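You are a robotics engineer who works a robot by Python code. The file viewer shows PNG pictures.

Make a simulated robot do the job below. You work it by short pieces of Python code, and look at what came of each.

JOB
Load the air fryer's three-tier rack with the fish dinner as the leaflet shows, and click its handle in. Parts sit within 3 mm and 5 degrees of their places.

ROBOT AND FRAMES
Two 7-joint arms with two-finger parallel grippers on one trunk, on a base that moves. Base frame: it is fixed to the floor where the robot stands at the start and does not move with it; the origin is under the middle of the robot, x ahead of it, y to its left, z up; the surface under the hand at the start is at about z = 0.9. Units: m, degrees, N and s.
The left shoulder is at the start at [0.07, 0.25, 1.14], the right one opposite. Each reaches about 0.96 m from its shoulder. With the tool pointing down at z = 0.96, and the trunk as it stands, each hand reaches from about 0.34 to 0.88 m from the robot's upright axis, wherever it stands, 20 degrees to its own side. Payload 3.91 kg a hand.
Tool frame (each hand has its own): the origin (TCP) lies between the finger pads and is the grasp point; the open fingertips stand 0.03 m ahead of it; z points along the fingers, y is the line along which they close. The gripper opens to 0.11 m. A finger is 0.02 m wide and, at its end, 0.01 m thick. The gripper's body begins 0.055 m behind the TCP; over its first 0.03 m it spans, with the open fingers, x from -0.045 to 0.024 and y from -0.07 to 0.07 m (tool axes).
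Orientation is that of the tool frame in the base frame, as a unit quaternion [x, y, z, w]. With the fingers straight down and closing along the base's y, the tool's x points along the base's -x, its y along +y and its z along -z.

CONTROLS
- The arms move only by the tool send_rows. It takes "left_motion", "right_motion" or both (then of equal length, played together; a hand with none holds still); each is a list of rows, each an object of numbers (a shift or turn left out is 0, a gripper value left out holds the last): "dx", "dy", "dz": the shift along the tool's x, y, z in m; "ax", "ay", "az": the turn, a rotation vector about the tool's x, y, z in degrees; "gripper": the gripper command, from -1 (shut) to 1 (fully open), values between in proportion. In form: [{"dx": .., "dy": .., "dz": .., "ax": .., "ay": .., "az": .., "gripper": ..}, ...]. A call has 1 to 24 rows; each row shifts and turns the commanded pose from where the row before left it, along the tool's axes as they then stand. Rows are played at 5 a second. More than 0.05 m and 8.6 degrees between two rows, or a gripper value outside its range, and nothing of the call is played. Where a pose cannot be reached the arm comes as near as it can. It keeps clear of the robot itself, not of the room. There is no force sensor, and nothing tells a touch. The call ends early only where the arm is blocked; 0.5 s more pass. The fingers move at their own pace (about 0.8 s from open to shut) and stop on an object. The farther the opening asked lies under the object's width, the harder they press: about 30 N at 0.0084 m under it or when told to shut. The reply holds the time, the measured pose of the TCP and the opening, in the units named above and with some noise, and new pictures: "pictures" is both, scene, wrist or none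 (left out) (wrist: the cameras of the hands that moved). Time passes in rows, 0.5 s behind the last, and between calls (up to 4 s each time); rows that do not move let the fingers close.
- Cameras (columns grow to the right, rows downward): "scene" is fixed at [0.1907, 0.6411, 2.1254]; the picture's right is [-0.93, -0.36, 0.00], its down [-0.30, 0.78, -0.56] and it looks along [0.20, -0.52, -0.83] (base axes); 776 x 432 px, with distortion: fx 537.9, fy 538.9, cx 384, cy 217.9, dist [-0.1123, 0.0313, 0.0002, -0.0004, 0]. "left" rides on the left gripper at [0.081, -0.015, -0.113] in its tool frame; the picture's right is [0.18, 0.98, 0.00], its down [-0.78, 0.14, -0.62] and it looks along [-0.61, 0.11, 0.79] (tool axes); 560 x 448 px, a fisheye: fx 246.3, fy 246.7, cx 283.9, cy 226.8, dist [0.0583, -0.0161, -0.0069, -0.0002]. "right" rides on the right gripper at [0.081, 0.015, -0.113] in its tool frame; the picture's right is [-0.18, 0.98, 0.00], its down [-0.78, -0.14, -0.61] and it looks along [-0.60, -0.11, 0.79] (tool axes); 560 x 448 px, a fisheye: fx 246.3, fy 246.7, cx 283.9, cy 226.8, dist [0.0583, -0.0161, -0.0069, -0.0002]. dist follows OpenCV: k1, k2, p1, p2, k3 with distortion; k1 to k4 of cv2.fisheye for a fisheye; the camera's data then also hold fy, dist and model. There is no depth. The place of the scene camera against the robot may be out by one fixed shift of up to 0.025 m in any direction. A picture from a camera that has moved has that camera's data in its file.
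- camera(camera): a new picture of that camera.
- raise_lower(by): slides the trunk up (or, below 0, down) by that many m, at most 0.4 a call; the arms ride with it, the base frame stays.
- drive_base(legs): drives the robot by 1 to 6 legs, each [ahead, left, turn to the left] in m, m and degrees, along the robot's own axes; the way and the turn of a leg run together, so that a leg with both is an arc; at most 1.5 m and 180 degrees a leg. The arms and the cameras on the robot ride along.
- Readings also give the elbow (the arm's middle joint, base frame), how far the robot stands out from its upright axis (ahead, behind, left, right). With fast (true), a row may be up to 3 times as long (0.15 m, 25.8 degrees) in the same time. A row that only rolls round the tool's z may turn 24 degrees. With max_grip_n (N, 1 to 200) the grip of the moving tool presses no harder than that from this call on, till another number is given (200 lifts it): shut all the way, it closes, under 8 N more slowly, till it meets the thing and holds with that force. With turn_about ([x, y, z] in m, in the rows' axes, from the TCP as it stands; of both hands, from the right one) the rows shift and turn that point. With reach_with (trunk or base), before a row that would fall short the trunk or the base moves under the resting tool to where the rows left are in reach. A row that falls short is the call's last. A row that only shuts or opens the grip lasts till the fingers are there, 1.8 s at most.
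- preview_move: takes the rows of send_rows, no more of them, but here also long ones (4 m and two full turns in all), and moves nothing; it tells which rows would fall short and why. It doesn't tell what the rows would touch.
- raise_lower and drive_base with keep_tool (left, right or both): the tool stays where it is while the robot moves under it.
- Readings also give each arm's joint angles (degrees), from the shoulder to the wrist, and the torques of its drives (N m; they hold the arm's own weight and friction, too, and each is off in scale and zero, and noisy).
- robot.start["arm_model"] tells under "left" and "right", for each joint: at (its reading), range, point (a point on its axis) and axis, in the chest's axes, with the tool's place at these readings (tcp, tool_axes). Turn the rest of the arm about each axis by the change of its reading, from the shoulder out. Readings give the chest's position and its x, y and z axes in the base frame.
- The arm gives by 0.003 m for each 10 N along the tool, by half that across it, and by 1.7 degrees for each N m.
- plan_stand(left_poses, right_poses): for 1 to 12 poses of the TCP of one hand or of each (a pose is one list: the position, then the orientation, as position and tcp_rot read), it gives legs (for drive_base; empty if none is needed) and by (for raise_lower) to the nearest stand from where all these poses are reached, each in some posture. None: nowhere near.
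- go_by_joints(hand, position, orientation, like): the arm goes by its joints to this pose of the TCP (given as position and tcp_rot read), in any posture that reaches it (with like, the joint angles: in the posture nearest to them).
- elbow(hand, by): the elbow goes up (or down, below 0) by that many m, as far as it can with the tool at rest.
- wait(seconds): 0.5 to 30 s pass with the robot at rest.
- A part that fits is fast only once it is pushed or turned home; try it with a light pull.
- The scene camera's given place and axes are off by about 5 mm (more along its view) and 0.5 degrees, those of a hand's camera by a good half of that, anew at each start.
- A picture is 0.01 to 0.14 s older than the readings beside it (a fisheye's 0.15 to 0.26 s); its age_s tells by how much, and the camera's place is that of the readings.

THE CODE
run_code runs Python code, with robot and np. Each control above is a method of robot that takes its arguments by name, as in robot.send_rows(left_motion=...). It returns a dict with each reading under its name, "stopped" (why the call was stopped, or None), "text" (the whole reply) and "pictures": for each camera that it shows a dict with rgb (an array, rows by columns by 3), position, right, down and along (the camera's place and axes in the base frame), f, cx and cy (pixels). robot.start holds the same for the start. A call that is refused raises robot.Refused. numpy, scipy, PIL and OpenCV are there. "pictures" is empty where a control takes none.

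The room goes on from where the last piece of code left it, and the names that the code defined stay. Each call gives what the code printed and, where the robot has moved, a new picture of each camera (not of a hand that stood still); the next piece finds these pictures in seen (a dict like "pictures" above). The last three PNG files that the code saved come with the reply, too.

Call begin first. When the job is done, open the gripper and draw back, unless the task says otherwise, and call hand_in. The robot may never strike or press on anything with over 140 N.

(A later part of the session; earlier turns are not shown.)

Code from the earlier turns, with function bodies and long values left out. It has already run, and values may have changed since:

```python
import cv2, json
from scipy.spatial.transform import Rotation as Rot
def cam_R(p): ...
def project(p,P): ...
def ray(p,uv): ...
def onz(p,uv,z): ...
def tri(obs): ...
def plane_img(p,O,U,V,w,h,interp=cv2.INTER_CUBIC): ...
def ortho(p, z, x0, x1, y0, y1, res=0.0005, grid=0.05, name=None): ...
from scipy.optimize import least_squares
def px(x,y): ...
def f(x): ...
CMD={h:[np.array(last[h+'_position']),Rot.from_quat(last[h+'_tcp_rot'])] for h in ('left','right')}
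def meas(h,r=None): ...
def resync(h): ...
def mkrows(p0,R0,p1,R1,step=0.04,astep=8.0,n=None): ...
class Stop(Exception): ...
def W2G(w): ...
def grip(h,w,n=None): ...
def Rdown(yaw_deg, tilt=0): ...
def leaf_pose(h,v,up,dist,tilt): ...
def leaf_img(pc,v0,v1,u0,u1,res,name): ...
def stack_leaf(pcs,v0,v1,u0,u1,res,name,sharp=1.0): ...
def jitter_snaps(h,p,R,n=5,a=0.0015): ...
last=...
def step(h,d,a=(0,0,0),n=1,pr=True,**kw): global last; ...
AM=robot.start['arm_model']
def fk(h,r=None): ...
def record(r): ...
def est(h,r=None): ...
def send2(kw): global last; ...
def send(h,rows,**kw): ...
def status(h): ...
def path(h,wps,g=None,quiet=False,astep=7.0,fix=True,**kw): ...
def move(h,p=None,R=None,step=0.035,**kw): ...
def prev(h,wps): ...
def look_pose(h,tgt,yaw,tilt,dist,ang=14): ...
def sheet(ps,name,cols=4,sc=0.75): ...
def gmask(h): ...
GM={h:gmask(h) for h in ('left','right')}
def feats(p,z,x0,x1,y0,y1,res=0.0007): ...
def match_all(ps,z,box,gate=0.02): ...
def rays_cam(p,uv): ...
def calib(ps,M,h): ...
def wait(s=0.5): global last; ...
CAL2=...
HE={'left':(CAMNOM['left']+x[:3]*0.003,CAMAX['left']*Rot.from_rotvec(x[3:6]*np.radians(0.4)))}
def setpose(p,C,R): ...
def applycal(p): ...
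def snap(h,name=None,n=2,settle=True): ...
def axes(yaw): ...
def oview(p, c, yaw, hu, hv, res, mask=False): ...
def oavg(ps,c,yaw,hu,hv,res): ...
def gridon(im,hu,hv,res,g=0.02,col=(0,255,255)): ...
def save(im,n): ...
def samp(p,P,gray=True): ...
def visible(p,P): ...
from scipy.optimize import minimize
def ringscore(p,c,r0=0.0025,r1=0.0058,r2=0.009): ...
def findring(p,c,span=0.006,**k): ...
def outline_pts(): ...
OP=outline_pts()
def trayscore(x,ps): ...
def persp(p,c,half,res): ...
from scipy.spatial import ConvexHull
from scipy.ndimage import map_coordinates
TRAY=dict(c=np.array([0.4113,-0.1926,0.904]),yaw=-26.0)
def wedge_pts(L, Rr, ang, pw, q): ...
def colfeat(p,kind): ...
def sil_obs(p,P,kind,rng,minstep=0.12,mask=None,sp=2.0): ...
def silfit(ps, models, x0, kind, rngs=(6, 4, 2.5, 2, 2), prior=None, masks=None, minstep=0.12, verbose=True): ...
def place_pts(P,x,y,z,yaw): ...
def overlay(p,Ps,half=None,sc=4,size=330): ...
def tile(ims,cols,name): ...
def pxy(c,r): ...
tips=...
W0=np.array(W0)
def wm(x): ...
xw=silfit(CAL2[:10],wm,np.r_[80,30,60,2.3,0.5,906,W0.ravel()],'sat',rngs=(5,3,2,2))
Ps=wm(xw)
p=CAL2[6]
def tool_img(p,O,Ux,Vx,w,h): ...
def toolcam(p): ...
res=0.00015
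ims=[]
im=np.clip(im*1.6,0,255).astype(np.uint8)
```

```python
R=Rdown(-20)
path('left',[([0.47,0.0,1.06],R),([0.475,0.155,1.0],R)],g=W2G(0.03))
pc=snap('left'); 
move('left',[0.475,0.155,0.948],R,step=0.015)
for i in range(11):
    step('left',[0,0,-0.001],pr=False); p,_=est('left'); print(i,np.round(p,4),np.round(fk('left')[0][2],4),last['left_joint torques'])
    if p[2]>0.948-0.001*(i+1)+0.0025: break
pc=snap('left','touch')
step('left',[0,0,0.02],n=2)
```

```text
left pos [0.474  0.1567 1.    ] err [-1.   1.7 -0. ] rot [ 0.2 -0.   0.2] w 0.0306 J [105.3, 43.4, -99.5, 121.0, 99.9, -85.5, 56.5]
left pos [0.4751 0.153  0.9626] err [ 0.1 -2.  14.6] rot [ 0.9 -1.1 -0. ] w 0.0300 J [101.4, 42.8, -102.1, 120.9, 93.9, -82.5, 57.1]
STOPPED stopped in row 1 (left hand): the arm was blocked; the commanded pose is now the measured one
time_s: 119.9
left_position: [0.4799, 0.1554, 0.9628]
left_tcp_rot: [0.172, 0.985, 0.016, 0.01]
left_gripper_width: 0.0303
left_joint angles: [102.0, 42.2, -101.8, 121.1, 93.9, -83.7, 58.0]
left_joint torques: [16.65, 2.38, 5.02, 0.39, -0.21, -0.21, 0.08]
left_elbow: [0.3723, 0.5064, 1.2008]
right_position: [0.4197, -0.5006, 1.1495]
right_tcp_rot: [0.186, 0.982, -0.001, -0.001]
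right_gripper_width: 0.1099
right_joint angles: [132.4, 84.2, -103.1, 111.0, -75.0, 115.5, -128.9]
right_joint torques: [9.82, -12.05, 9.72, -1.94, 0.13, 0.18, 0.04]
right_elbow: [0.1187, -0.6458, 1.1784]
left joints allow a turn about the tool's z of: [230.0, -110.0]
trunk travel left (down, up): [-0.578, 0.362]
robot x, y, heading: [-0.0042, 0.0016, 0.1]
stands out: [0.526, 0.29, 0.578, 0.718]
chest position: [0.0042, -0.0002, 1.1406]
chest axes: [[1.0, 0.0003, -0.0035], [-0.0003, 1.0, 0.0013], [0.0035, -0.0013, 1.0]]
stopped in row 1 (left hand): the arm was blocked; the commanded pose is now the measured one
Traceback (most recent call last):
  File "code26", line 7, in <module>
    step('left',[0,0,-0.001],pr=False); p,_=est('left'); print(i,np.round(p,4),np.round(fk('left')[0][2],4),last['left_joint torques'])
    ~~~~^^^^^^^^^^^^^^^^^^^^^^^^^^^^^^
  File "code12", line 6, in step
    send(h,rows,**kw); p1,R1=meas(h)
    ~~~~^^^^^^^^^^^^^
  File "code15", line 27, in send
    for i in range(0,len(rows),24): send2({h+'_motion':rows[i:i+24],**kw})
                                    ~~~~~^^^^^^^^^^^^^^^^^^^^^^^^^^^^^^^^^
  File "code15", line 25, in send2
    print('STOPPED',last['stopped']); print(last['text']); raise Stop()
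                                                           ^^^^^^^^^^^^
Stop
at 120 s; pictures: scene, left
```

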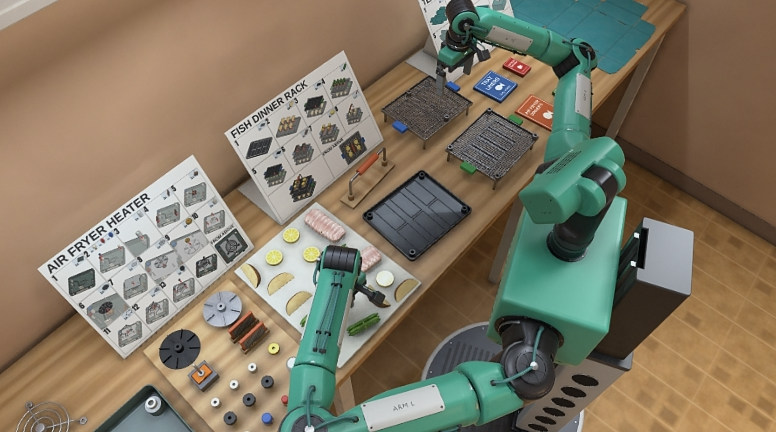

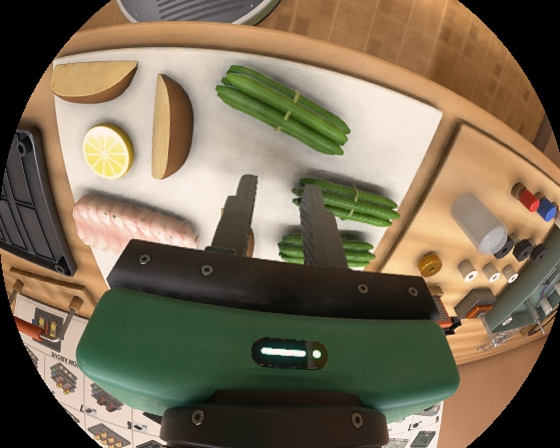

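```python
step('left',[0,0,0.03],n=3)
move('left',[0.52,0.17,1.03],Rdown(-20),g=1)
pc=snap('left')
a=gridon(oview(pc,[0.49,0.18,0.925],0,0.09,0.1,0.0003),0.09,0.1,0.0003,0.02,(0,0,255))
b=gridon(oview(CAL2[6],[0.49,0.18,0.925],0,0.09,0.1,0.0003),0.09,0.1,0.0003,0.02,(0,0,255))
save(np.hstack([a,b]),'a.png'); print(last['left_joint torques'])
```

```text
[ 0.  0. 30.] (0, 0, 0) -> [-0.2 -1.8 26.8] [-0.54  0.21 -0.23] [103.7, 42.9, -99.5, 121.0, 97.0, -85.4, 57.1] [0.0028, -0.0016, 1.1427]
left pos [0.5188 0.1705 1.0306] err [-1.2  0.5  0.6] rot [-0.2  0.4 -0. ] w 0.1100 J [106.8, 43.3, -98.0, 112.7, 102.9, -88.5, 48.5]
[20.73, 0.9, 8.54, -1.4, -0.17, -0.1, 0.17]
at 123 s; pictures: scene, left, a.png
```

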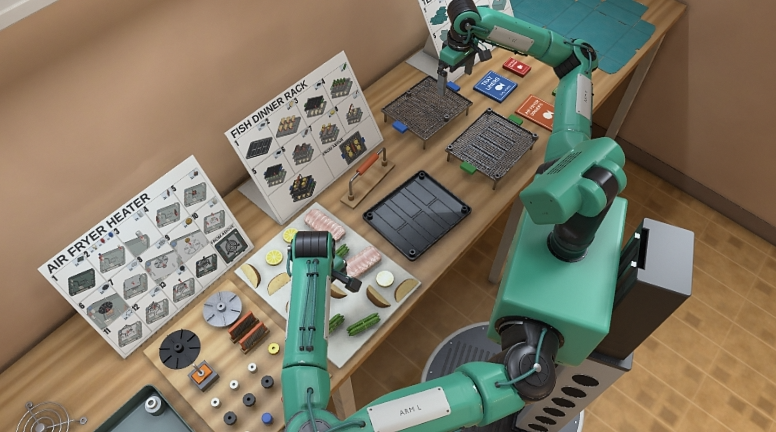

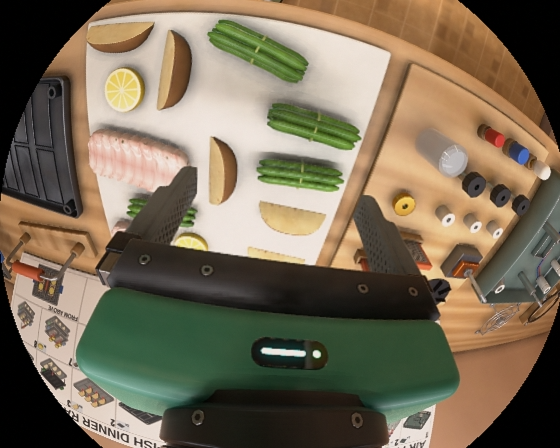

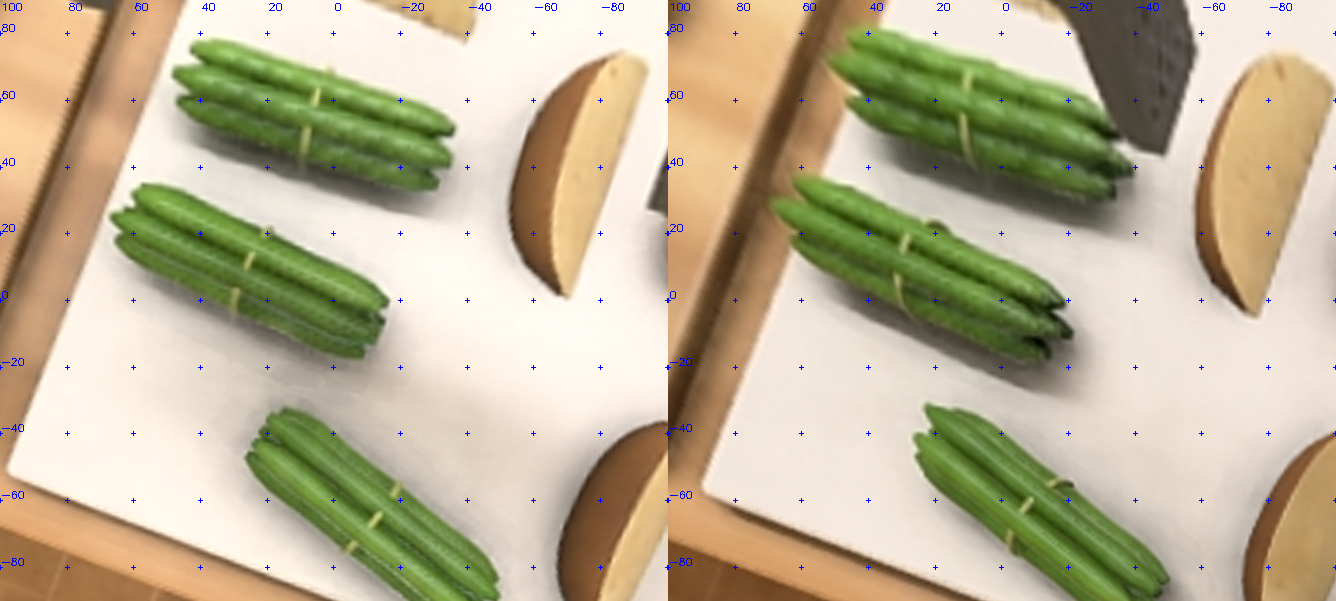

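```python
def path(h,wps,g=None,quiet=False,astep=7.0,**kw):
    p0,R0=est(h); rows=[]
    for w in wps:
        p=np.array(w[0],float) if w[0] is not None else p0; R=w[1] if len(w)>1 and w[1] is not None else R0; st=w[2] if len(w)>2 else 0.035
        rows+=mkrows(p0,R0,p,R,st,astep); p0,R0=p,R
    if g is not None: rows[0]['gripper']=float(g)
    rows.append(dict(dx=0.0))
    send(h,rows,**kw); CMD[h]=[p0,R0]
    if not quiet: print(status(h))
    if np.linalg.norm(est(h)[0]-p0)>0.006: print('LARGE ERROR',status(h)); raise Stop()
def jac(h,r=None):
    r=r or last; m=AM[h]; q=np.array(r[h+'_joint angles'])-np.array(m['at']); C=np.array(r['chest axes']).T
    Q=np.eye(3); t=np.zeros(3); A=[];Pp=[]
    for i in range(7):
        a=np.array(m['axis'][i]); a=a/np.linalg.norm(a); c=np.array(m['point'][i])
        A.append(Q@a); Pp.append(Q@c+t)
        Qi=Rot.from_rotvec(a*np.radians(q[i])).as_matrix(); t=Q@(c-Qi@c)+t; Q=Q@Qi
    p=Q@np.array(m['tcp'])+t
    return np.array([np.r_[C@np.cross(A[i],p-Pp[i]),C@A[i]] for i in range(7)])
def tq(h): return np.array(last[h+'_joint torques'])
TS=np.array([0.25,0.25,0.15,0.15,0.04,0.04,0.04])
def fz(h,t0):
    J=jac(h)[:,2]/TS; return float(-(J@((tq(h)-t0)/TS))/(J@J))
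def force(h,t0):
    J=jac(h)[:,:3]/TS[:,None]; return -np.linalg.lstsq(J,(tq(h)-t0)/TS,rcond=None)[0]
def guard(h,zend,dz=0.001,fmax=4.0,pr=True,pre=2):
    # step down to zend (commanded), stop on a rise of the upward force
    z=est(h)[0][2]; t0=None; i=0; log=[]
    while z>zend+1e-5:
        d=min(dz,z-zend); step(h,[0,0,-d],pr=False); z-=d; i+=1
        if i<=pre: t0=tq(h); f=0
        else: f=fz(h,t0)
        ze=est(h)[0][2]; log.append('%.1f/%.1f:%.1f'%(z*1e3,ze*1e3,f))
        if f>fmax or ze-z>0.003: break
    if pr: print('guard',' '.join(log))
    return f
def footprint(im,c,yaw,hu,hv,res,p,R,w,col=(255,0,0)):
    u,v=axes(yaw)
    for s in (1,-1):
        P=p+R.apply([[-0.01,s*w/2,0.03],[0.01,s*w/2,0.03],[0.01,s*(w/2+0.01),0.03],[-0.01,s*(w/2+0.01),0.03]])-np.array(c)
        q=np.c_[(hv-P@v)/res,(hu-P@u)/res]; cv2.polylines(im,[(q*16).astype(np.int32)],True,col,1,cv2.LINE_AA,4)
    return im
def showfoot(pc,p,R,w,z,name=None,h=0.07,res=0.0003):
    c=[p[0],p[1],z]; im=footprint(gridon(oview(pc,c,0,h,h,res),h,h,res,0.02,(0,0,255)),c,0,h,h,res,np.array(p),R,w)
    if name: save(im,name)
    return im
showfoot(pc,[0.465,0.13,0.94],Rdown(-20),0.01,0.91,'a.png');
```

```text
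at 123 s; pictures: a.png
```

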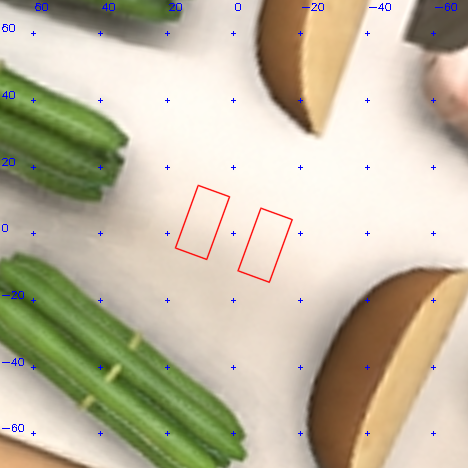

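```python
R=Rdown(-20)
move('left',[0.465,0.13,0.99],R,g=W2G(0.01)); wait(0.5)
move('left',[0.465,0.13,0.95],R,step=0.012)
guard('left',0.934,fmax=6)
print(status('left')); pc=snap('left','touch'); print(pc['tcp'])
step('left',[0,0,0.02],n=2)
```

```text
left pos [0.4665 0.1297 0.9888] err [ 1.5 -0.3 -1.2] rot [ 0.3 -0.2  0.1] w 0.0096 J [103.7, 39.8, -99.1, 121.4, 98.5, -84.5, 60.5]
left pos [0.464  0.1315 0.95  ] err [-1.   1.5 -0. ] rot [-0.  -0.2  0.2] w 0.0096 J [100.1, 39.9, -101.8, 122.4, 93.4, -81.2, 61.5]
guard 949.0/949.0:0.0 948.0/947.8:0.0 947.0/947.0:-0.2 946.0/946.4:-0.4 945.0/946.4:0.2 944.0/944.2:-1.1 943.0/943.9:-0.0 942.0/942.2:-0.1 941.0/940.9:-0.0 940.0/940.1:-0.1 939.0/940.1:1.6 938.0/940.2:4.4 937.0/940.0:8.4
left pos [0.4653 0.1308 0.94  ] err [  0.3   0.8 -10. ] rot [-0.1 -0.3  0.2] w 0.0096 J [99.0, 39.8, -102.3, 122.2, 92.0, -80.6, 61.6]
[0.46486686 0.13150458 0.94035182]
[ 0.  0. 20.] (0, 0, 0) -> [ 0.   0.4 16.9] [0. 0. 0.] [100.3, 40.0, -100.9, 122.2, 94.1, -82.0, 61.3] [0.0034, -0.0013, 1.1433]
at 134 s; pictures: scene, left
```

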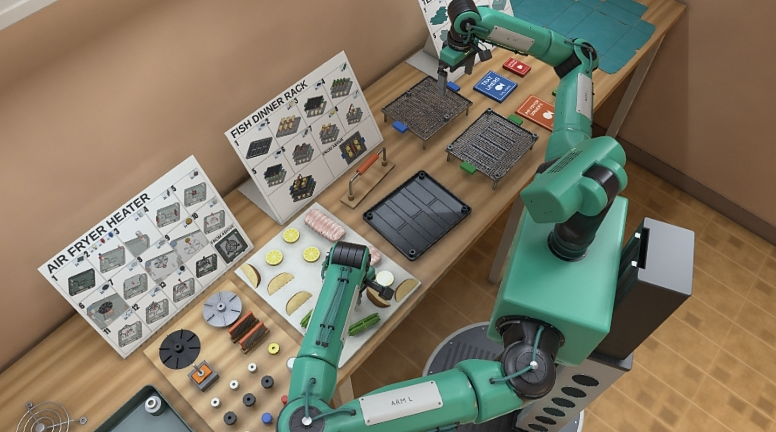

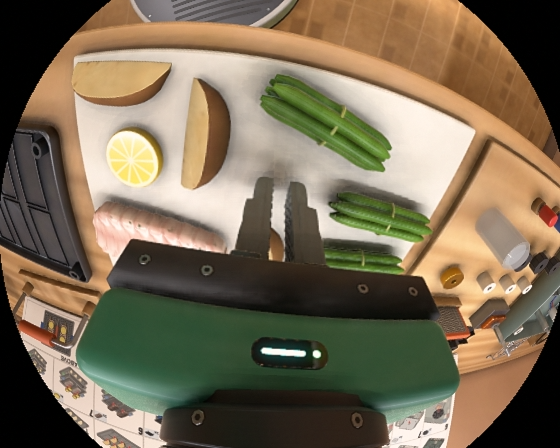

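```python
WP=wedge_pts(xw[0]/1e3,xw[1]/1e3,xw[2],xw[3],xw[4]); WZ=xw[5]/1e3
WED=xw[6:].reshape(-1,3).copy()
ZB=0.9101
def wgrasp(x,y,yaw,z0,flip=False,th=18,wopen=0.027):
    Rw=Rot.from_euler('z',yaw,degrees=True)
    R=Rw*Rot.from_euler('x',-th,degrees=True)*Rdown(180 if flip else 0)
    zt=(wopen/2+0.01)*np.sin(np.radians(th))+0.0004
    tip=np.array([x,y,z0])+Rw.apply([0,0.0203,zt])
    return tip-R.apply([0,0,0.03]),R
def fit_wedge(ps,w,z=WZ,kind='sat',**k):
    return silfit(ps,lambda x:[place_pts(WP,x[0]/1e3,x[1]/1e3,z,x[2])],w,kind,**k)
k=0
pg,Rg=wgrasp(WED[k,0]/1e3,WED[k,1]/1e3,WED[k,2],ZB)
path('left',[([0.465,0.13,1.0],None),(pg-Rg.apply([0,0,0.055]),Rg)],g=1)
pc=snap('left'); w=fit_wedge([pc],WED[k],rngs=(4,2,2)); print(w,WED[k])
tile([overlay(pc,[place_pts(WP,w[0]/1e3,w[1]/1e3,WZ,w[2])],size=470),cv2.resize(showfoot(pc,pg,Rg,0.027,0.917),(470,470))],2,'a.png')
```

```text
left pos [0.5449 0.1354 0.997 ] err [-1.  -0.3 -1.6] rot [-0.1  0.4 -0.2] w 0.1100 J [97.1, 43.5, -93.5, 105.9, 108.9, -77.7, 41.6]
n 101 med px 0.26
[531.07331378  92.3197081  -18.96394447] [530.79359289  91.63941253 -18.93607702]
at 136 s; pictures: scene, left, a.png
```

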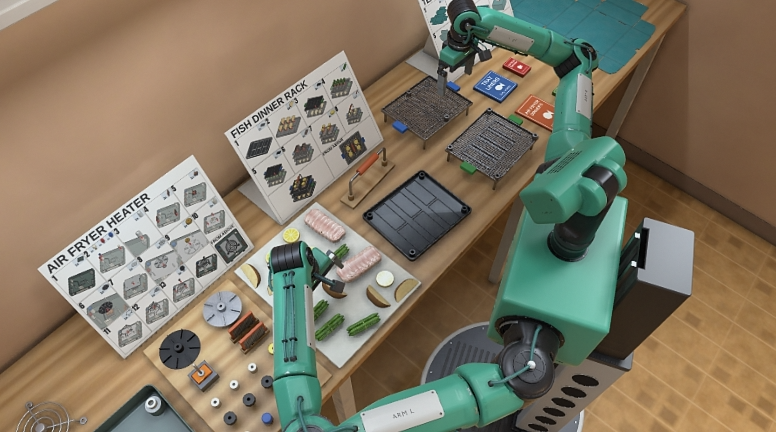

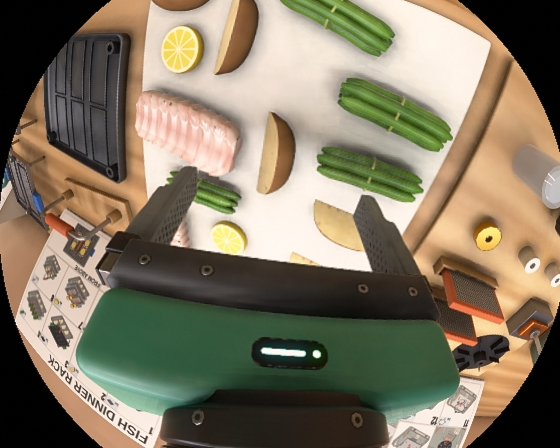

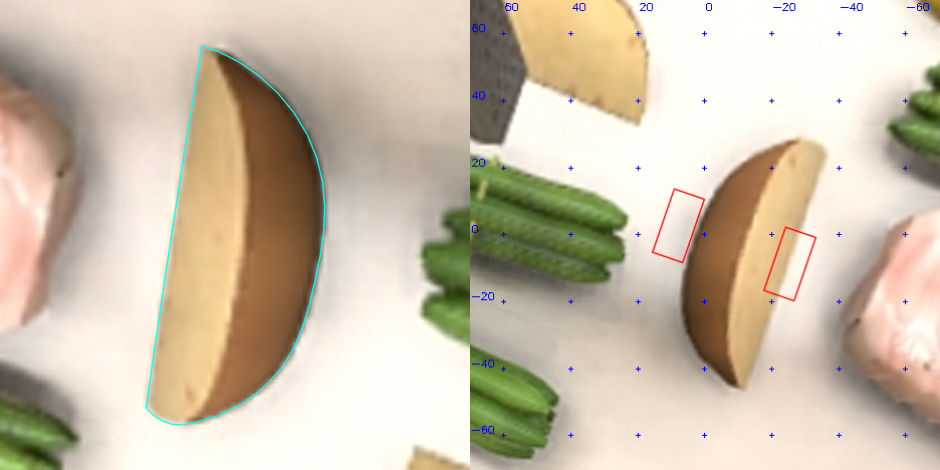

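```python
grip('left',0.027,200)
move('left',pg-Rg.apply([0,0,0.03]),Rg,step=0.012)
move('left',pg+[0,0,0.006],Rg,step=0.008)
guard('left',pg[2]-0.0015,fmax=1.5)
print(status('left'))
pc0=snap('left')
grip('left',0,6); wait(0.5); print(last['left_gripper_width'])
pc1=snap('left')
def crop(p,x0=200,x1=360,y0=100,y1=260,sc=4): return cv2.resize(p['rgb'][y0:y1,x0:x1],None,fx=sc,fy=sc,interpolation=cv2.INTER_CUBIC)
save(np.hstack([crop(pc0),crop(pc1)]),'a.png')
```

```text
left width 0.0271
left pos [0.5431 0.1279 0.9749] err [-0.3 -0.5  0.1] rot [0.1 0.3 0.1] w 0.0271 J [95.0, 42.8, -94.2, 106.4, 106.5, -75.7, 42.7]
left pos [0.5408 0.1205 0.9535] err [0.4 0.9 1.2] rot [-0.2 -0.4  0. ] w 0.0271 J [94.1, 42.1, -96.1, 107.1, 104.5, -72.8, 43.4]
guard 952.5/952.7:0.0 951.5/950.3:0.0 950.5/949.3:0.2 949.5/949.3:-0.1 948.5/947.1:-0.1 947.5/946.4:1.0 946.5/946.5:1.9
left pos [0.5409 0.12   0.9465] err [ 0.5  0.4 -5.8] rot [-0.1 -0.3 -0. ] w 0.0271 J [93.4, 42.0, -96.3, 107.0, 103.9, -72.3, 43.3]
left width 0.02
0.02
at 144 s; pictures: scene, left, a.png
```

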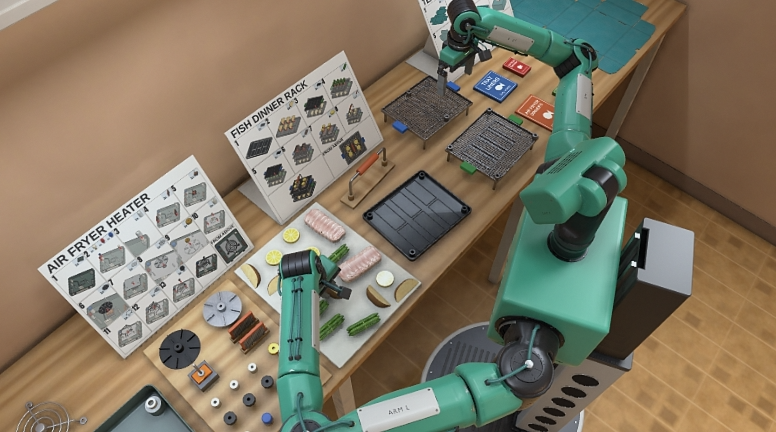

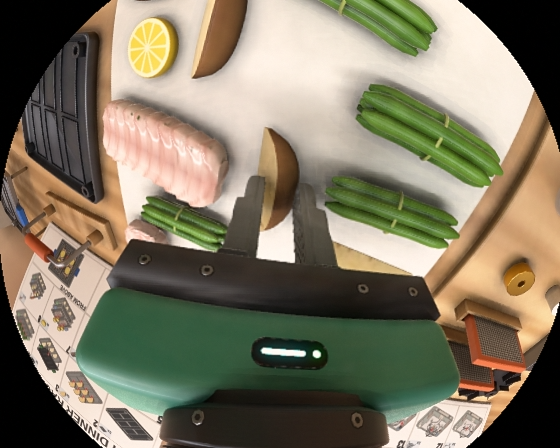

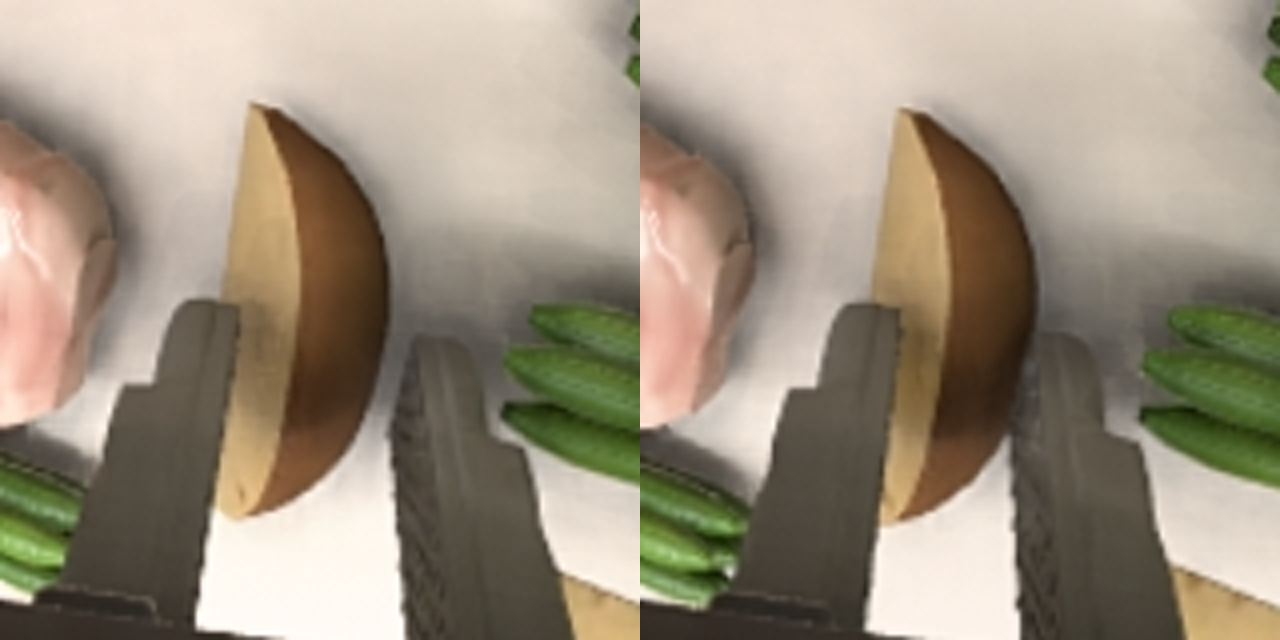

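```python
pG,RG=est('left')
step('left',[0,0,0.008],n=3)
pc2=snap('left'); print(last['left_gripper_width'])
for i in range(3): wait(2); print(last['left_gripper_width'])
pc3=snap('left')
save(np.hstack([crop(pc1,sc=3),crop(pc2,sc=3),crop(pc3,sc=3)]),'a.png')
```

```text
[0. 0. 8.] (0, 0, 0) -> [1.5 1.  7.6] [ 0.11 -0.13  0.03] [93.9, 41.9, -95.9, 106.9, 104.4, -73.1, 43.5] [0.0048, -0.0017, 1.1413]
0.02
0.02
0.02
0.02
at 152 s; pictures: scene, left, a.png
```

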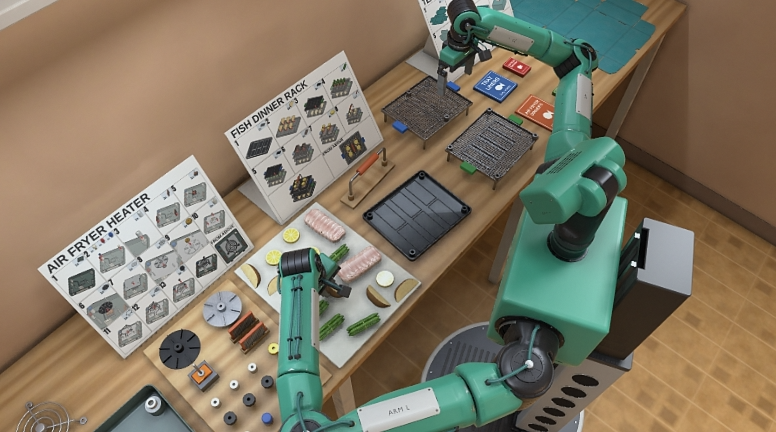

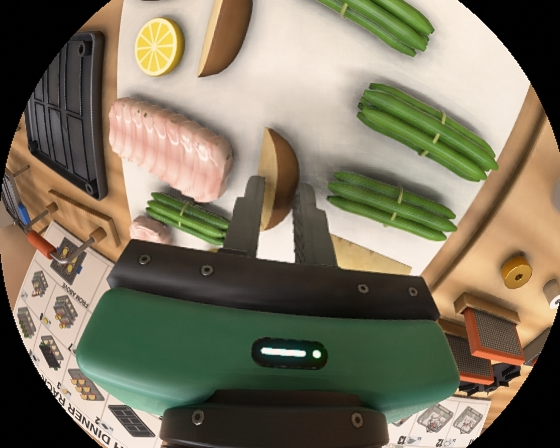

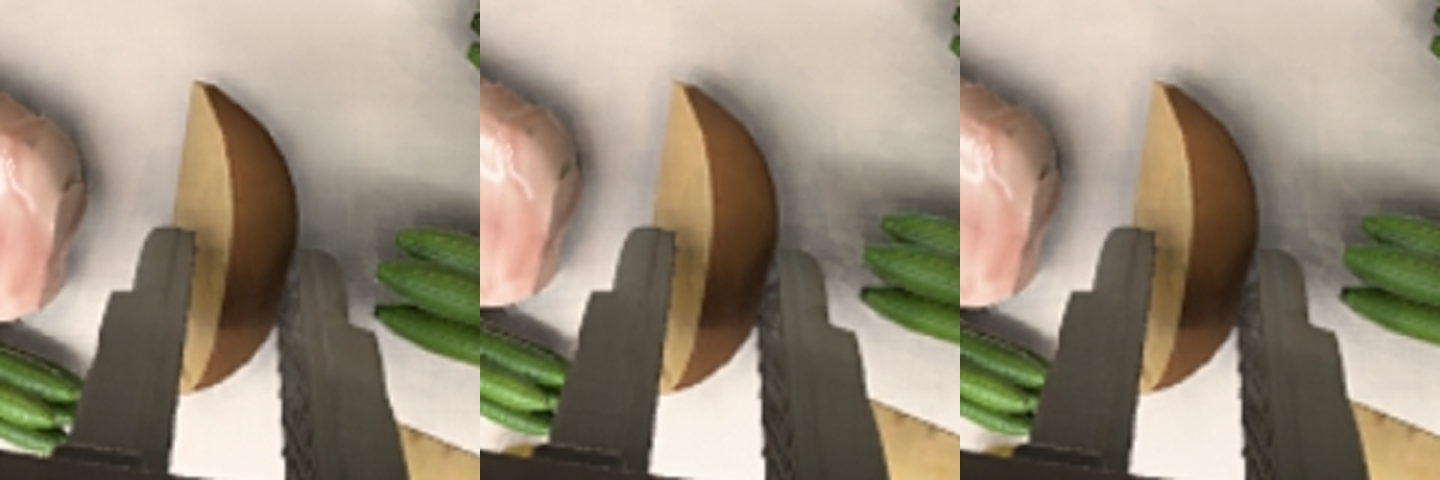

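```python
def box(x0,x1,y0,y1,z0,z1): return np.array([[a,b,c] for a in (x0,x1) for b in (y0,y1) for c in (z0,z1)])
def fmask(p,dil=3):
    h=p['cam']; m=np.zeros((448,560),np.uint8); cv2.circle(m,(284,227),272,255,-1); m[:2]=0
    body=[(0,448),(0,300),(90,255),(105,228),(135,235),(440,272),(470,448)] if h=='left' else [(80,448),(100,280),(135,270),(440,232),(460,240),(490,448)]
    occ=np.zeros_like(m); cv2.fillPoly(occ,[np.array(body,np.int32)],255); occ[300:]=255
    tc=toolcam(p) if h in HE else p; w=p['w']/2
    for s in (1,-1):
        for B in (box(-0.01,0.01,s*w,s*(w+0.0095),-0.0,0.029),box(-0.01,0.01,s*w,s*(w+0.0155),-0.055,0.001)):
            uv=project(tc,B); cv2.fillConvexPoly(occ,cv2.convexHull(uv.round().astype(np.int32)),255)
    occ=cv2.dilate(occ,np.ones((dil,dil),np.uint8)); m[occ>0]=0
    return m
def inhand(pc,pos,yaw):
    Ro=Rot.from_euler('z',yaw,degrees=True)
    return pc['rot'].inv().apply(np.array(pos)-pc['tcp']),pc['rot'].inv()*Ro
def tool_for(rel,pos,yaw):
    R=Rot.from_euler('z',yaw,degrees=True)*rel[1].inv()
    return np.array(pos)-R.apply(rel[0]),R
def obj_now(rel,p,R): return p+R.apply(rel[0]),R*rel[1]
w1=fit_wedge([pc1],w,rngs=(5,3,2,2),masks=[fmask(pc1)]); print(w1)
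rel=inhand(pc1,[w1[0]/1e3,w1[1]/1e3,WZ],w1[2]); print(rel[0],rel[1].as_euler('xyz',degrees=True))
def traypt(a,b,z=None):
    u,v=axes(TRAY['yaw']); P=TRAY['c']+a*u+b*v
    if z is not None: P[2]=z
    return P
ZF=0.9045
def wslot(a,b): return traypt(a*0.046,b*0.06-0.015,ZF)
slot=(1,-1)
pp,Rp=tool_for(rel,wslot(*slot),TRAY['yaw']); print(pp)
p0,R0=est('left')
path('left',[([p0[0],p0[1],0.995],None,0.015),([pp[0],pp[1],0.995],Rp,0.025),(pp+[0,0,0.012],Rp,0.012)])
pc4=snap('left'); print(last['left_gripper_width'])
def drawlines(im,p,segs,x0,y0,sc,col=(0,255,255)):
    for S in segs:
        S=np.array(S); Q=np.vstack([a+(b-a)*np.linspace(0,1,8)[:,None] for a,b in zip(S[:-1],S[1:])])
        q=(project(p,Q)-[x0,y0]+0.5)*sc-0.5; cv2.polylines(im,[(q*16).astype(np.int32)],False,col,1,cv2.LINE_AA,4)
    return im
def tray_outl(): return [[traypt(a*0.046+i*0.043,b*0.06+j*0.02,0.9047) for i,j in ((1,1),(1,-1),(-1,-1),(-1,1),(1,1))] for a in (1,-1) for b in (-1,0,1)]
po,Ro=obj_now(rel,pc4['tcp'],pc4['rot'])
tile([overlay(pc1,[place_pts(WP,w1[0]/1e3,w1[1]/1e3,WZ,w1[2])],size=640),overlay(pc4,[Ro.apply(WP)+po],size=640)],2,'a.png')
save(drawlines(crop(pc4,140,460,10,260,3),pc4,tray_outl(),140,10,3),'b.png')
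```

```text
n 75 med px 0.21
[531.61045138  92.96704919 -19.70962114]
[-0.00014852 -0.01668597  0.04218055] [-162.0534027    -0.49185079 -179.35647929]
[ 0.43179391 -0.25392292  0.93948338]
left pos [ 0.43   -0.2534  0.9513] err [-1.8  0.5 -0.2] rot [ 0.   0.2 -0. ] w 0.0200 J [95.2, -8.6, -96.3, 86.6, 102.2, -66.3, 67.5]
0.02
at 158 s; pictures: scene, left, a.png, b.png
```

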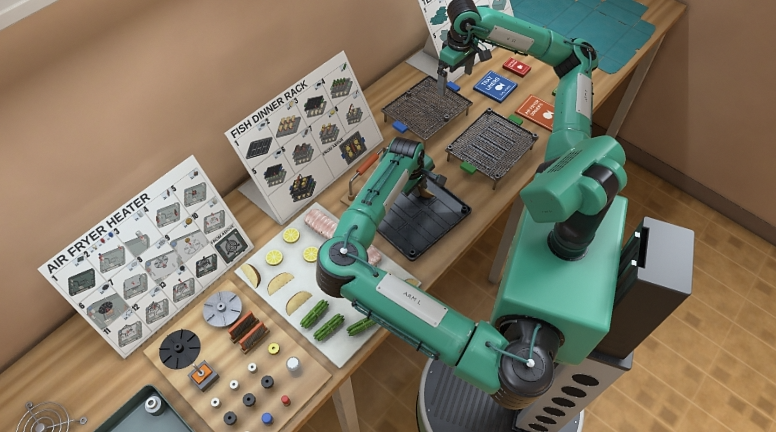

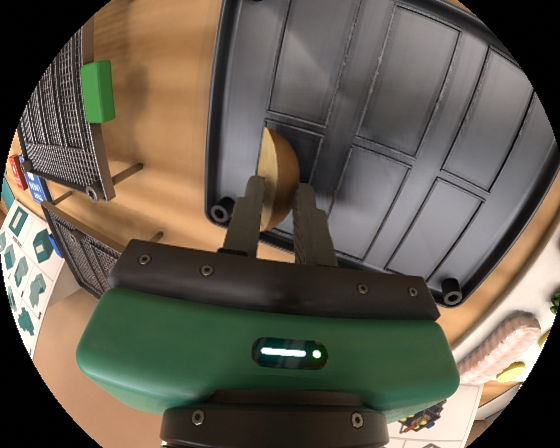

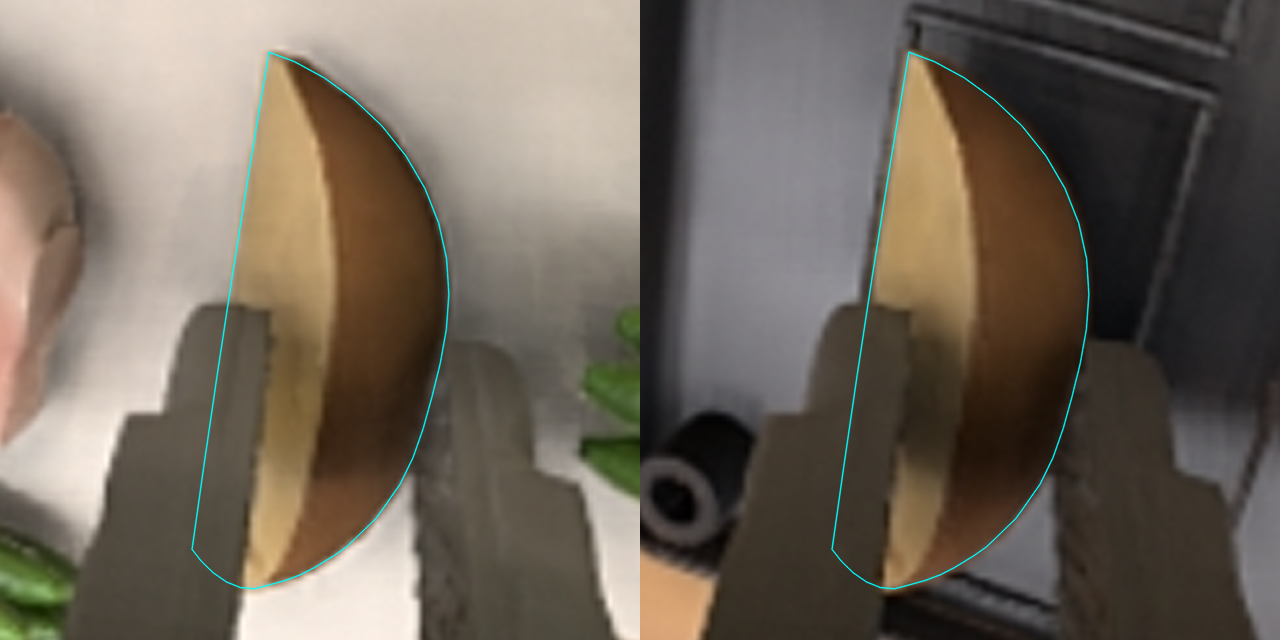

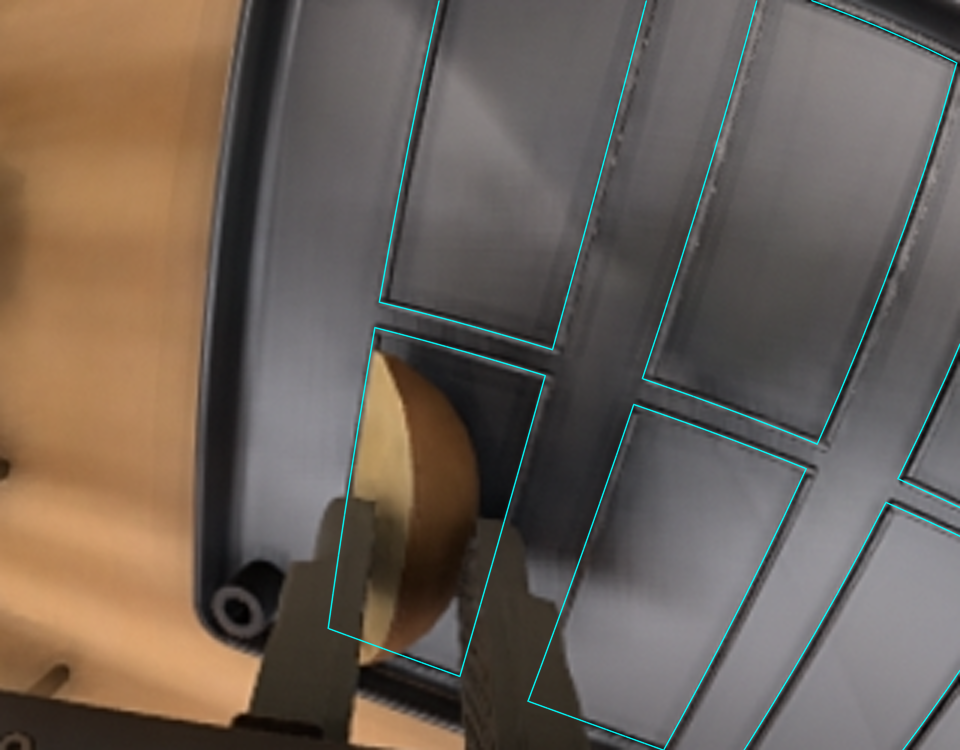

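```python
def settle_to(h,pt,Rt=None,n=3,tol=0.0006,xyonly=True):
    for i in range(n):
        pc=snap(h,n=1); d=np.array(pt)-pc['tcp']
        if xyonly: d[2]=0
        a=np.zeros(3) if Rt is None else np.degrees((Rt*pc['rot'].inv()).as_rotvec())
        if np.linalg.norm(d)<tol and np.linalg.norm(a)<0.5: break
        if np.linalg.norm(d)>0.006: print('too far',d); raise Stop()
        step(h,d*0.8,tuple(a*0.7),pr=False)
    return pc
move('left',pp+[0,0,0.005],Rp,step=0.005)
settle_to('left',pp,Rp)
guard('left',pp[2]-0.003,fmax=1.2)
pc5=snap('left'); print(pc5['tcp']-pp)
grip('left',0.026)
pc6=snap('left')
p0,R0=est('left')
path('left',[(p0-R0.apply([0,0,0.03]),None,0.01)])
move('left',traypt(0.035,-0.06,1.02),Rdown(TRAY['yaw']),g=1)
pc7=snap('left')
def tray_rel(x,y,yaw):
    u,v=axes(TRAY['yaw']); d=np.array([x,y,0])-TRAY['c']; return np.round([d@u*1e3,d@v*1e3,(yaw-TRAY['yaw']+180)%360-180],1)
t=wslot(*slot); w7=fit_wedge([pc7],[t[0]*1e3,t[1]*1e3,TRAY['yaw']],z=ZF,kind='rb',rngs=(5,3,2,2),masks=[fmask(pc7)]); print(tray_rel(w7[0]/1e3,w7[1]/1e3,w7[2]))
save(gridon(oview(pc7,traypt(0,0,0.9045),TRAY['yaw'],0.11,0.13,0.00025),0.11,0.13,0.00025),'a.png')
```

```text
left pos [ 0.4318 -0.2533  0.9446] err [-0.   0.6  0.1] rot [ 0.3 -0.2 -0.1] w 0.0200 J [94.8, -8.8, -96.9, 86.3, 101.5, -66.0, 67.5]
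guard 943.3/942.4:0.0 942.3/942.3:0.0 941.3/941.3:0.2 940.3/941.0:1.0 939.3/940.9:5.3
[0.00022436 0.00064483 0.00161753]
left width 0.0256
left pos [ 0.4366 -0.2452  0.9673] err [ 0.6 -0.3 -2.1] rot [-0.  -0.1 -0.2] w 0.0258 J [96.0, -7.2, -94.8, 87.3, 102.6, -67.8, 67.1]
left pos [ 0.4153 -0.2623  1.0197] err [-1.2 -0.4 -0.3] rot [-0.1  0.1  0.2] w 0.1095 J [106.8, -17.7, -94.8, 79.7, 107.5, -83.2, 70.0]
n 89 med px 0.09
[ 45.  -75.1   0.9]
at 166 s; pictures: scene, left, a.png
```

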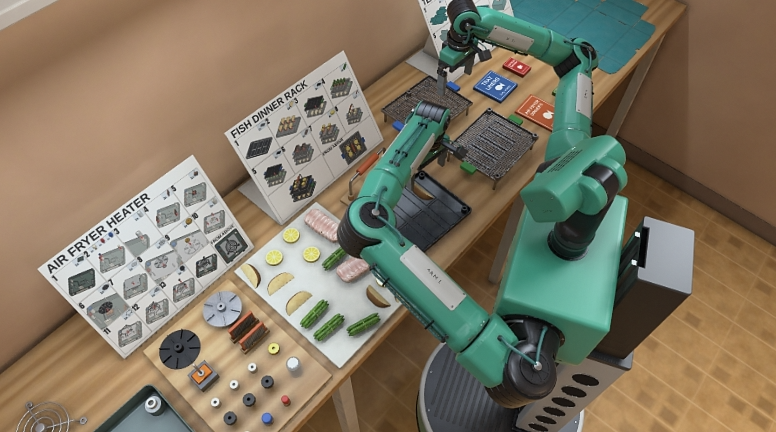

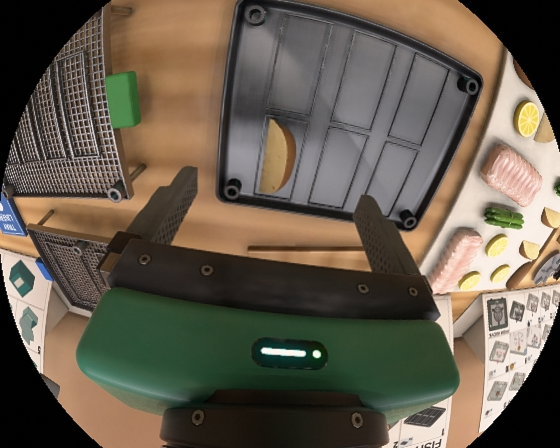

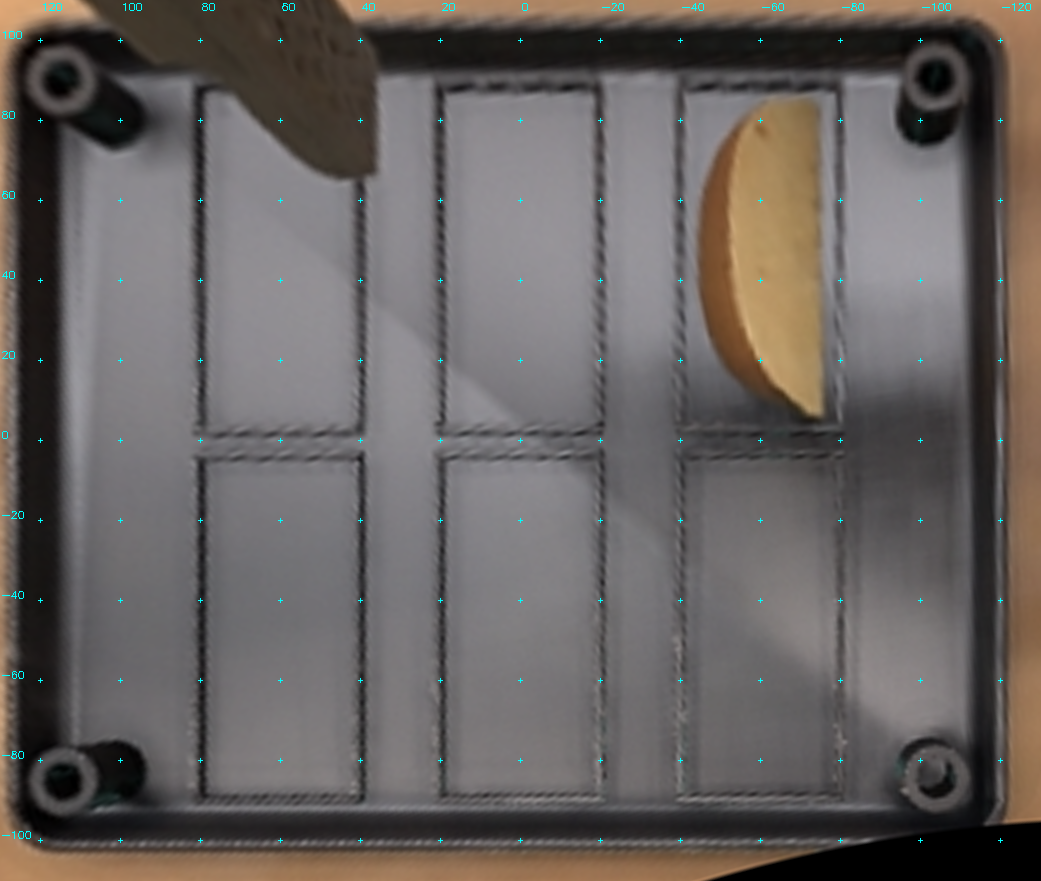

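```python
def w_look(k,flip=False,via=None):
    global pg,Rg,wcur
    w=WED[k]; pg,Rg=wgrasp(w[0]/1e3,w[1]/1e3,w[2],ZB,flip)
    p0,R0=est('left'); ph=pg-Rg.apply([0,0,0.06])
    path('left',[([p0[0],p0[1],max(p0[2],1.03)],None)]+(via or [])+[([ph[0],ph[1],1.03],Rg),(ph,Rg)],g=1)
    pc=snap('left'); wcur=fit_wedge([pc],w,rngs=(5,3,2,2),masks=[fmask(pc)]); print(wcur,w)
    wcur=0.5*(wcur+w) if np.abs(wcur-w).max()<1.5 else wcur
    pg,Rg=wgrasp(wcur[0]/1e3,wcur[1]/1e3,wcur[2],ZB,flip)
    tile([overlay(pc,[place_pts(WP,wcur[0]/1e3,wcur[1]/1e3,WZ,wcur[2])],size=470),cv2.resize(showfoot(pc,pg,Rg,0.027,0.917),(470,470))],2,'a.png')
def w_pick():
    global rel,pc1,w1
    grip('left',0.027,200)
    path('left',[(pg-Rg.apply([0,0,0.03]),Rg,0.012),(pg+[0,0,0.007],Rg,0.008)])
    settle_to('left',pg,Rg,n=1,tol=0.001)
    guard('left',pg[2]-0.0015,fmax=1.5)
    if est('left')[0][2]>pg[2]+0.002: print('high'); raise Stop()
    grip('left',0,6); pc1=snap('left')
    if not 0.017<last['left_gripper_width']<0.023: print('odd width'); raise Stop()
    w1=fit_wedge([pc1],wcur,rngs=(5,3,2,2),masks=[fmask(pc1)]); print(w1)
    rel=inhand(pc1,[w1[0]/1e3,w1[1]/1e3,WZ],w1[2]); print(rel[0],rel[1].as_euler('xyz',degrees=True))
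    step('left',[0,0,0.012],n=3,pr=False); pc2=snap('left'); print(last['left_gripper_width'])
    po,Ro=obj_now(rel,pc2['tcp'],pc2['rot'])
    tile([overlay(pc1,[place_pts(WP,w1[0]/1e3,w1[1]/1e3,WZ,w1[2])],size=400),overlay(pc2,[Ro.apply(WP)+po],size=400)],2,'b.png')
    if last['left_gripper_width']<0.016: raise Stop()
w_look(1)
```

```text
left pos [0.441  0.1168 1.0062] err [ 2.5 -1.7  2.9] rot [ 0.1 -0.1 -0.4] w 0.1095 J [97.7, 46.5, -91.5, 123.1, 108.1, -76.7, 49.0]
n 101 med px 0.15
[418.1549657   75.10584556 -26.02034459] [417.46708076  75.25280839 -25.94482026]
at 170 s; pictures: scene, left, a.png
```

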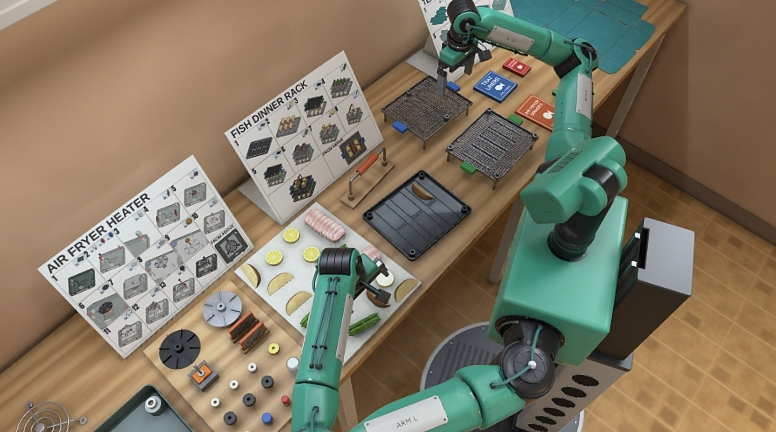

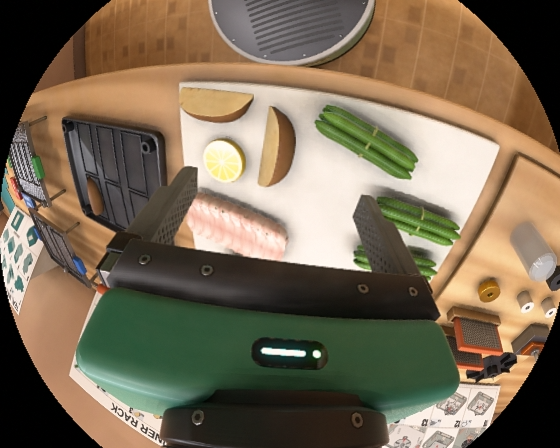

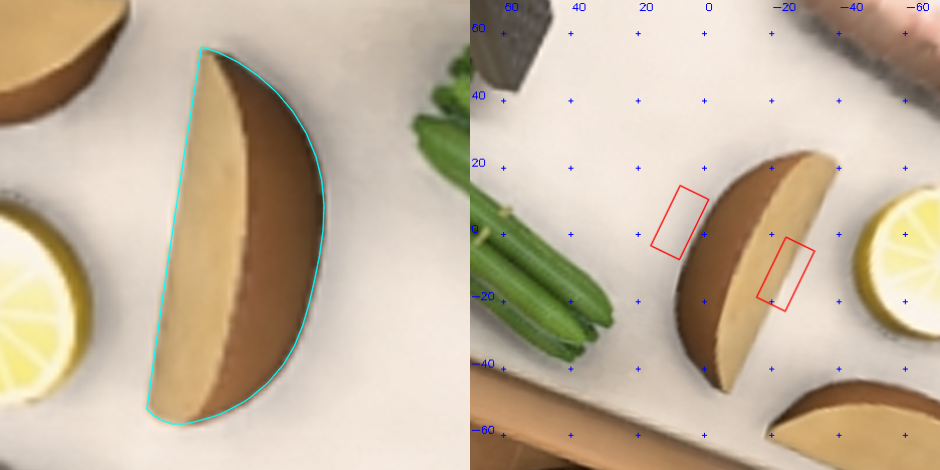

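```python
ZF=0.9052
def w_place(slot,ztr=0.995,via=None):
    global pp,Rp
    pp,Rp=tool_for(rel,wslot(*slot),TRAY['yaw'])
    p0,R0=est('left')
    wps=[([p0[0],p0[1],ztr],R0)]+(via or [])+[([pp[0],pp[1],ztr],Rp),(pp,Rp)]
    r=prev('left',wps)
    if 'every row' not in r['text']: raise Stop()
    path('left',[([p0[0],p0[1],ztr],None,0.015)]+[(a,b,0.025) for a,b in (via or [])]+[([pp[0],pp[1],ztr],Rp,0.025),(pp+[0,0,0.03],Rp,0.012)])
    if last['left_gripper_width']<0.016: print('lost'); raise Stop()
    move('left',pp+[0,0,0.0055],Rp,step=0.007)
    pc=settle_to('left',pp,Rp)
    guard('left',pp[2]-0.003,fmax=0.9)
    pc5=snap('left'); print('at release',np.round((pc5['tcp']-pp)*1e3,1))
    grip('left',0.026)
    p0,R0=est('left')
    path('left',[(p0-R0.apply([0,0,0.035]),None,0.01)],quiet=True)
def fit_tray(ps,z=904.7,excl=None):
    u,v=axes(TRAY['yaw']); P0=TRAY['c']+((OP[:,0]*46+OP[:,2]*43)[:,None]*u+(OP[:,1]*60+OP[:,3]*20)[:,None]*v)/1e3; P0[:,2]=z/1e3
    n=np.where(OP[:,4:5]>0,v,u)*0.002; oks=[]
    for p in ps:
        m=fmask(p,7); m[cv2.dilate((colfeat(p,'rb')>0.15).astype(np.uint8),np.ones((7,7),np.uint8))>0]=0
        uv=project(p,P0).round().astype(int); ok=(uv[:,0]>0)&(uv[:,0]<560)&(uv[:,1]>0)&(uv[:,1]<448); ok[ok]=m[uv[ok,1],uv[ok,0]]>0; oks.append(ok)
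    def sc_(x):
        P=Rot.from_euler('z',x[2]/2,degrees=True).apply(P0-TRAY['c'])+TRAY['c']+[x[0]/1e3,x[1]/1e3,0]
        return sum((samp(p,P[ok])-0.5*samp(p,P[ok]+n[ok])-0.5*samp(p,P[ok]-n[ok])).clip(-40,20).mean() for p,ok in zip(ps,oks))
    r=minimize(sc_,np.zeros(3),method='Nelder-Mead',options=dict(initial_simplex=np.vstack([np.zeros(3),np.eye(3)*0.7]),xatol=0.02))
    return dict(c=TRAY['c']+[r.x[0]/1e3,r.x[1]/1e3,0],yaw=TRAY['yaw']+r.x[2]/2),r.x*[1,1,0.5]
def rel_to(T,x,y,yaw):
    u,v=axes(T['yaw']); d=np.array([x,y,0])-T['c']; return np.array([d@u*1e3,d@v*1e3,(yaw-T['yaw']+180)%360-180])
DONE=[(1,-1)]
def w_check(yaw=None,at=(0.035,-0.03)):
    move('left',traypt(at[0],at[1],1.03),Rdown(TRAY['yaw'] if yaw is None else yaw),g=1,quiet=True)
    pc=snap('left'); T,d=fit_tray([pc]); print('tray shift',np.round(d,2))
    for s in DONE:
        t=wslot(*s); w=fit_wedge([pc],[t[0]*1e3,t[1]*1e3,TRAY['yaw']],z=ZF,kind='rb',rngs=(5,3,2,2),masks=[fmask(pc)],verbose=False)
        print(s,'error u,v,yaw',np.round(rel_to(T,w[0]/1e3,w[1]/1e3,w[2])-[s[0]*46,s[1]*60-15,0],1))
    save(gridon(oview(pc,traypt(0,0,0.9047),TRAY['yaw'],0.11,0.13,0.0003),0.11,0.13,0.0003),'c.png')
    return pc
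w_pick(); w_place((-1,-1)); DONE.append((-1,-1)); pc=w_check()
```

```text
left width 0.0265
left pos [0.4304 0.104  0.9531] err [-0.4  2.2 -0.2] rot [-0.3 -0.3 -0.2] w 0.0265 J [93.4, 44.8, -95.3, 124.9, 100.9, -71.6, 51.6]
guard 952.3/952.1:0.0 951.3/950.2:0.0 950.3/950.2:0.7 949.3/949.8:0.6 948.3/946.7:2.3
left width 0.017
odd width
Traceback (most recent call last):
  File "code36", line 41, in <module>
    w_pick(); w_place((-1,-1)); DONE.append((-1,-1)); pc=w_check()
    ~~~~~~^^
  File "code35", line 19, in w_pick
    if not 0.017<last['left_gripper_width']<0.023: print('odd width'); raise Stop()
                                                                       ^^^^^^^^^^^^
Stop
at 178 s; pictures: scene, left
```

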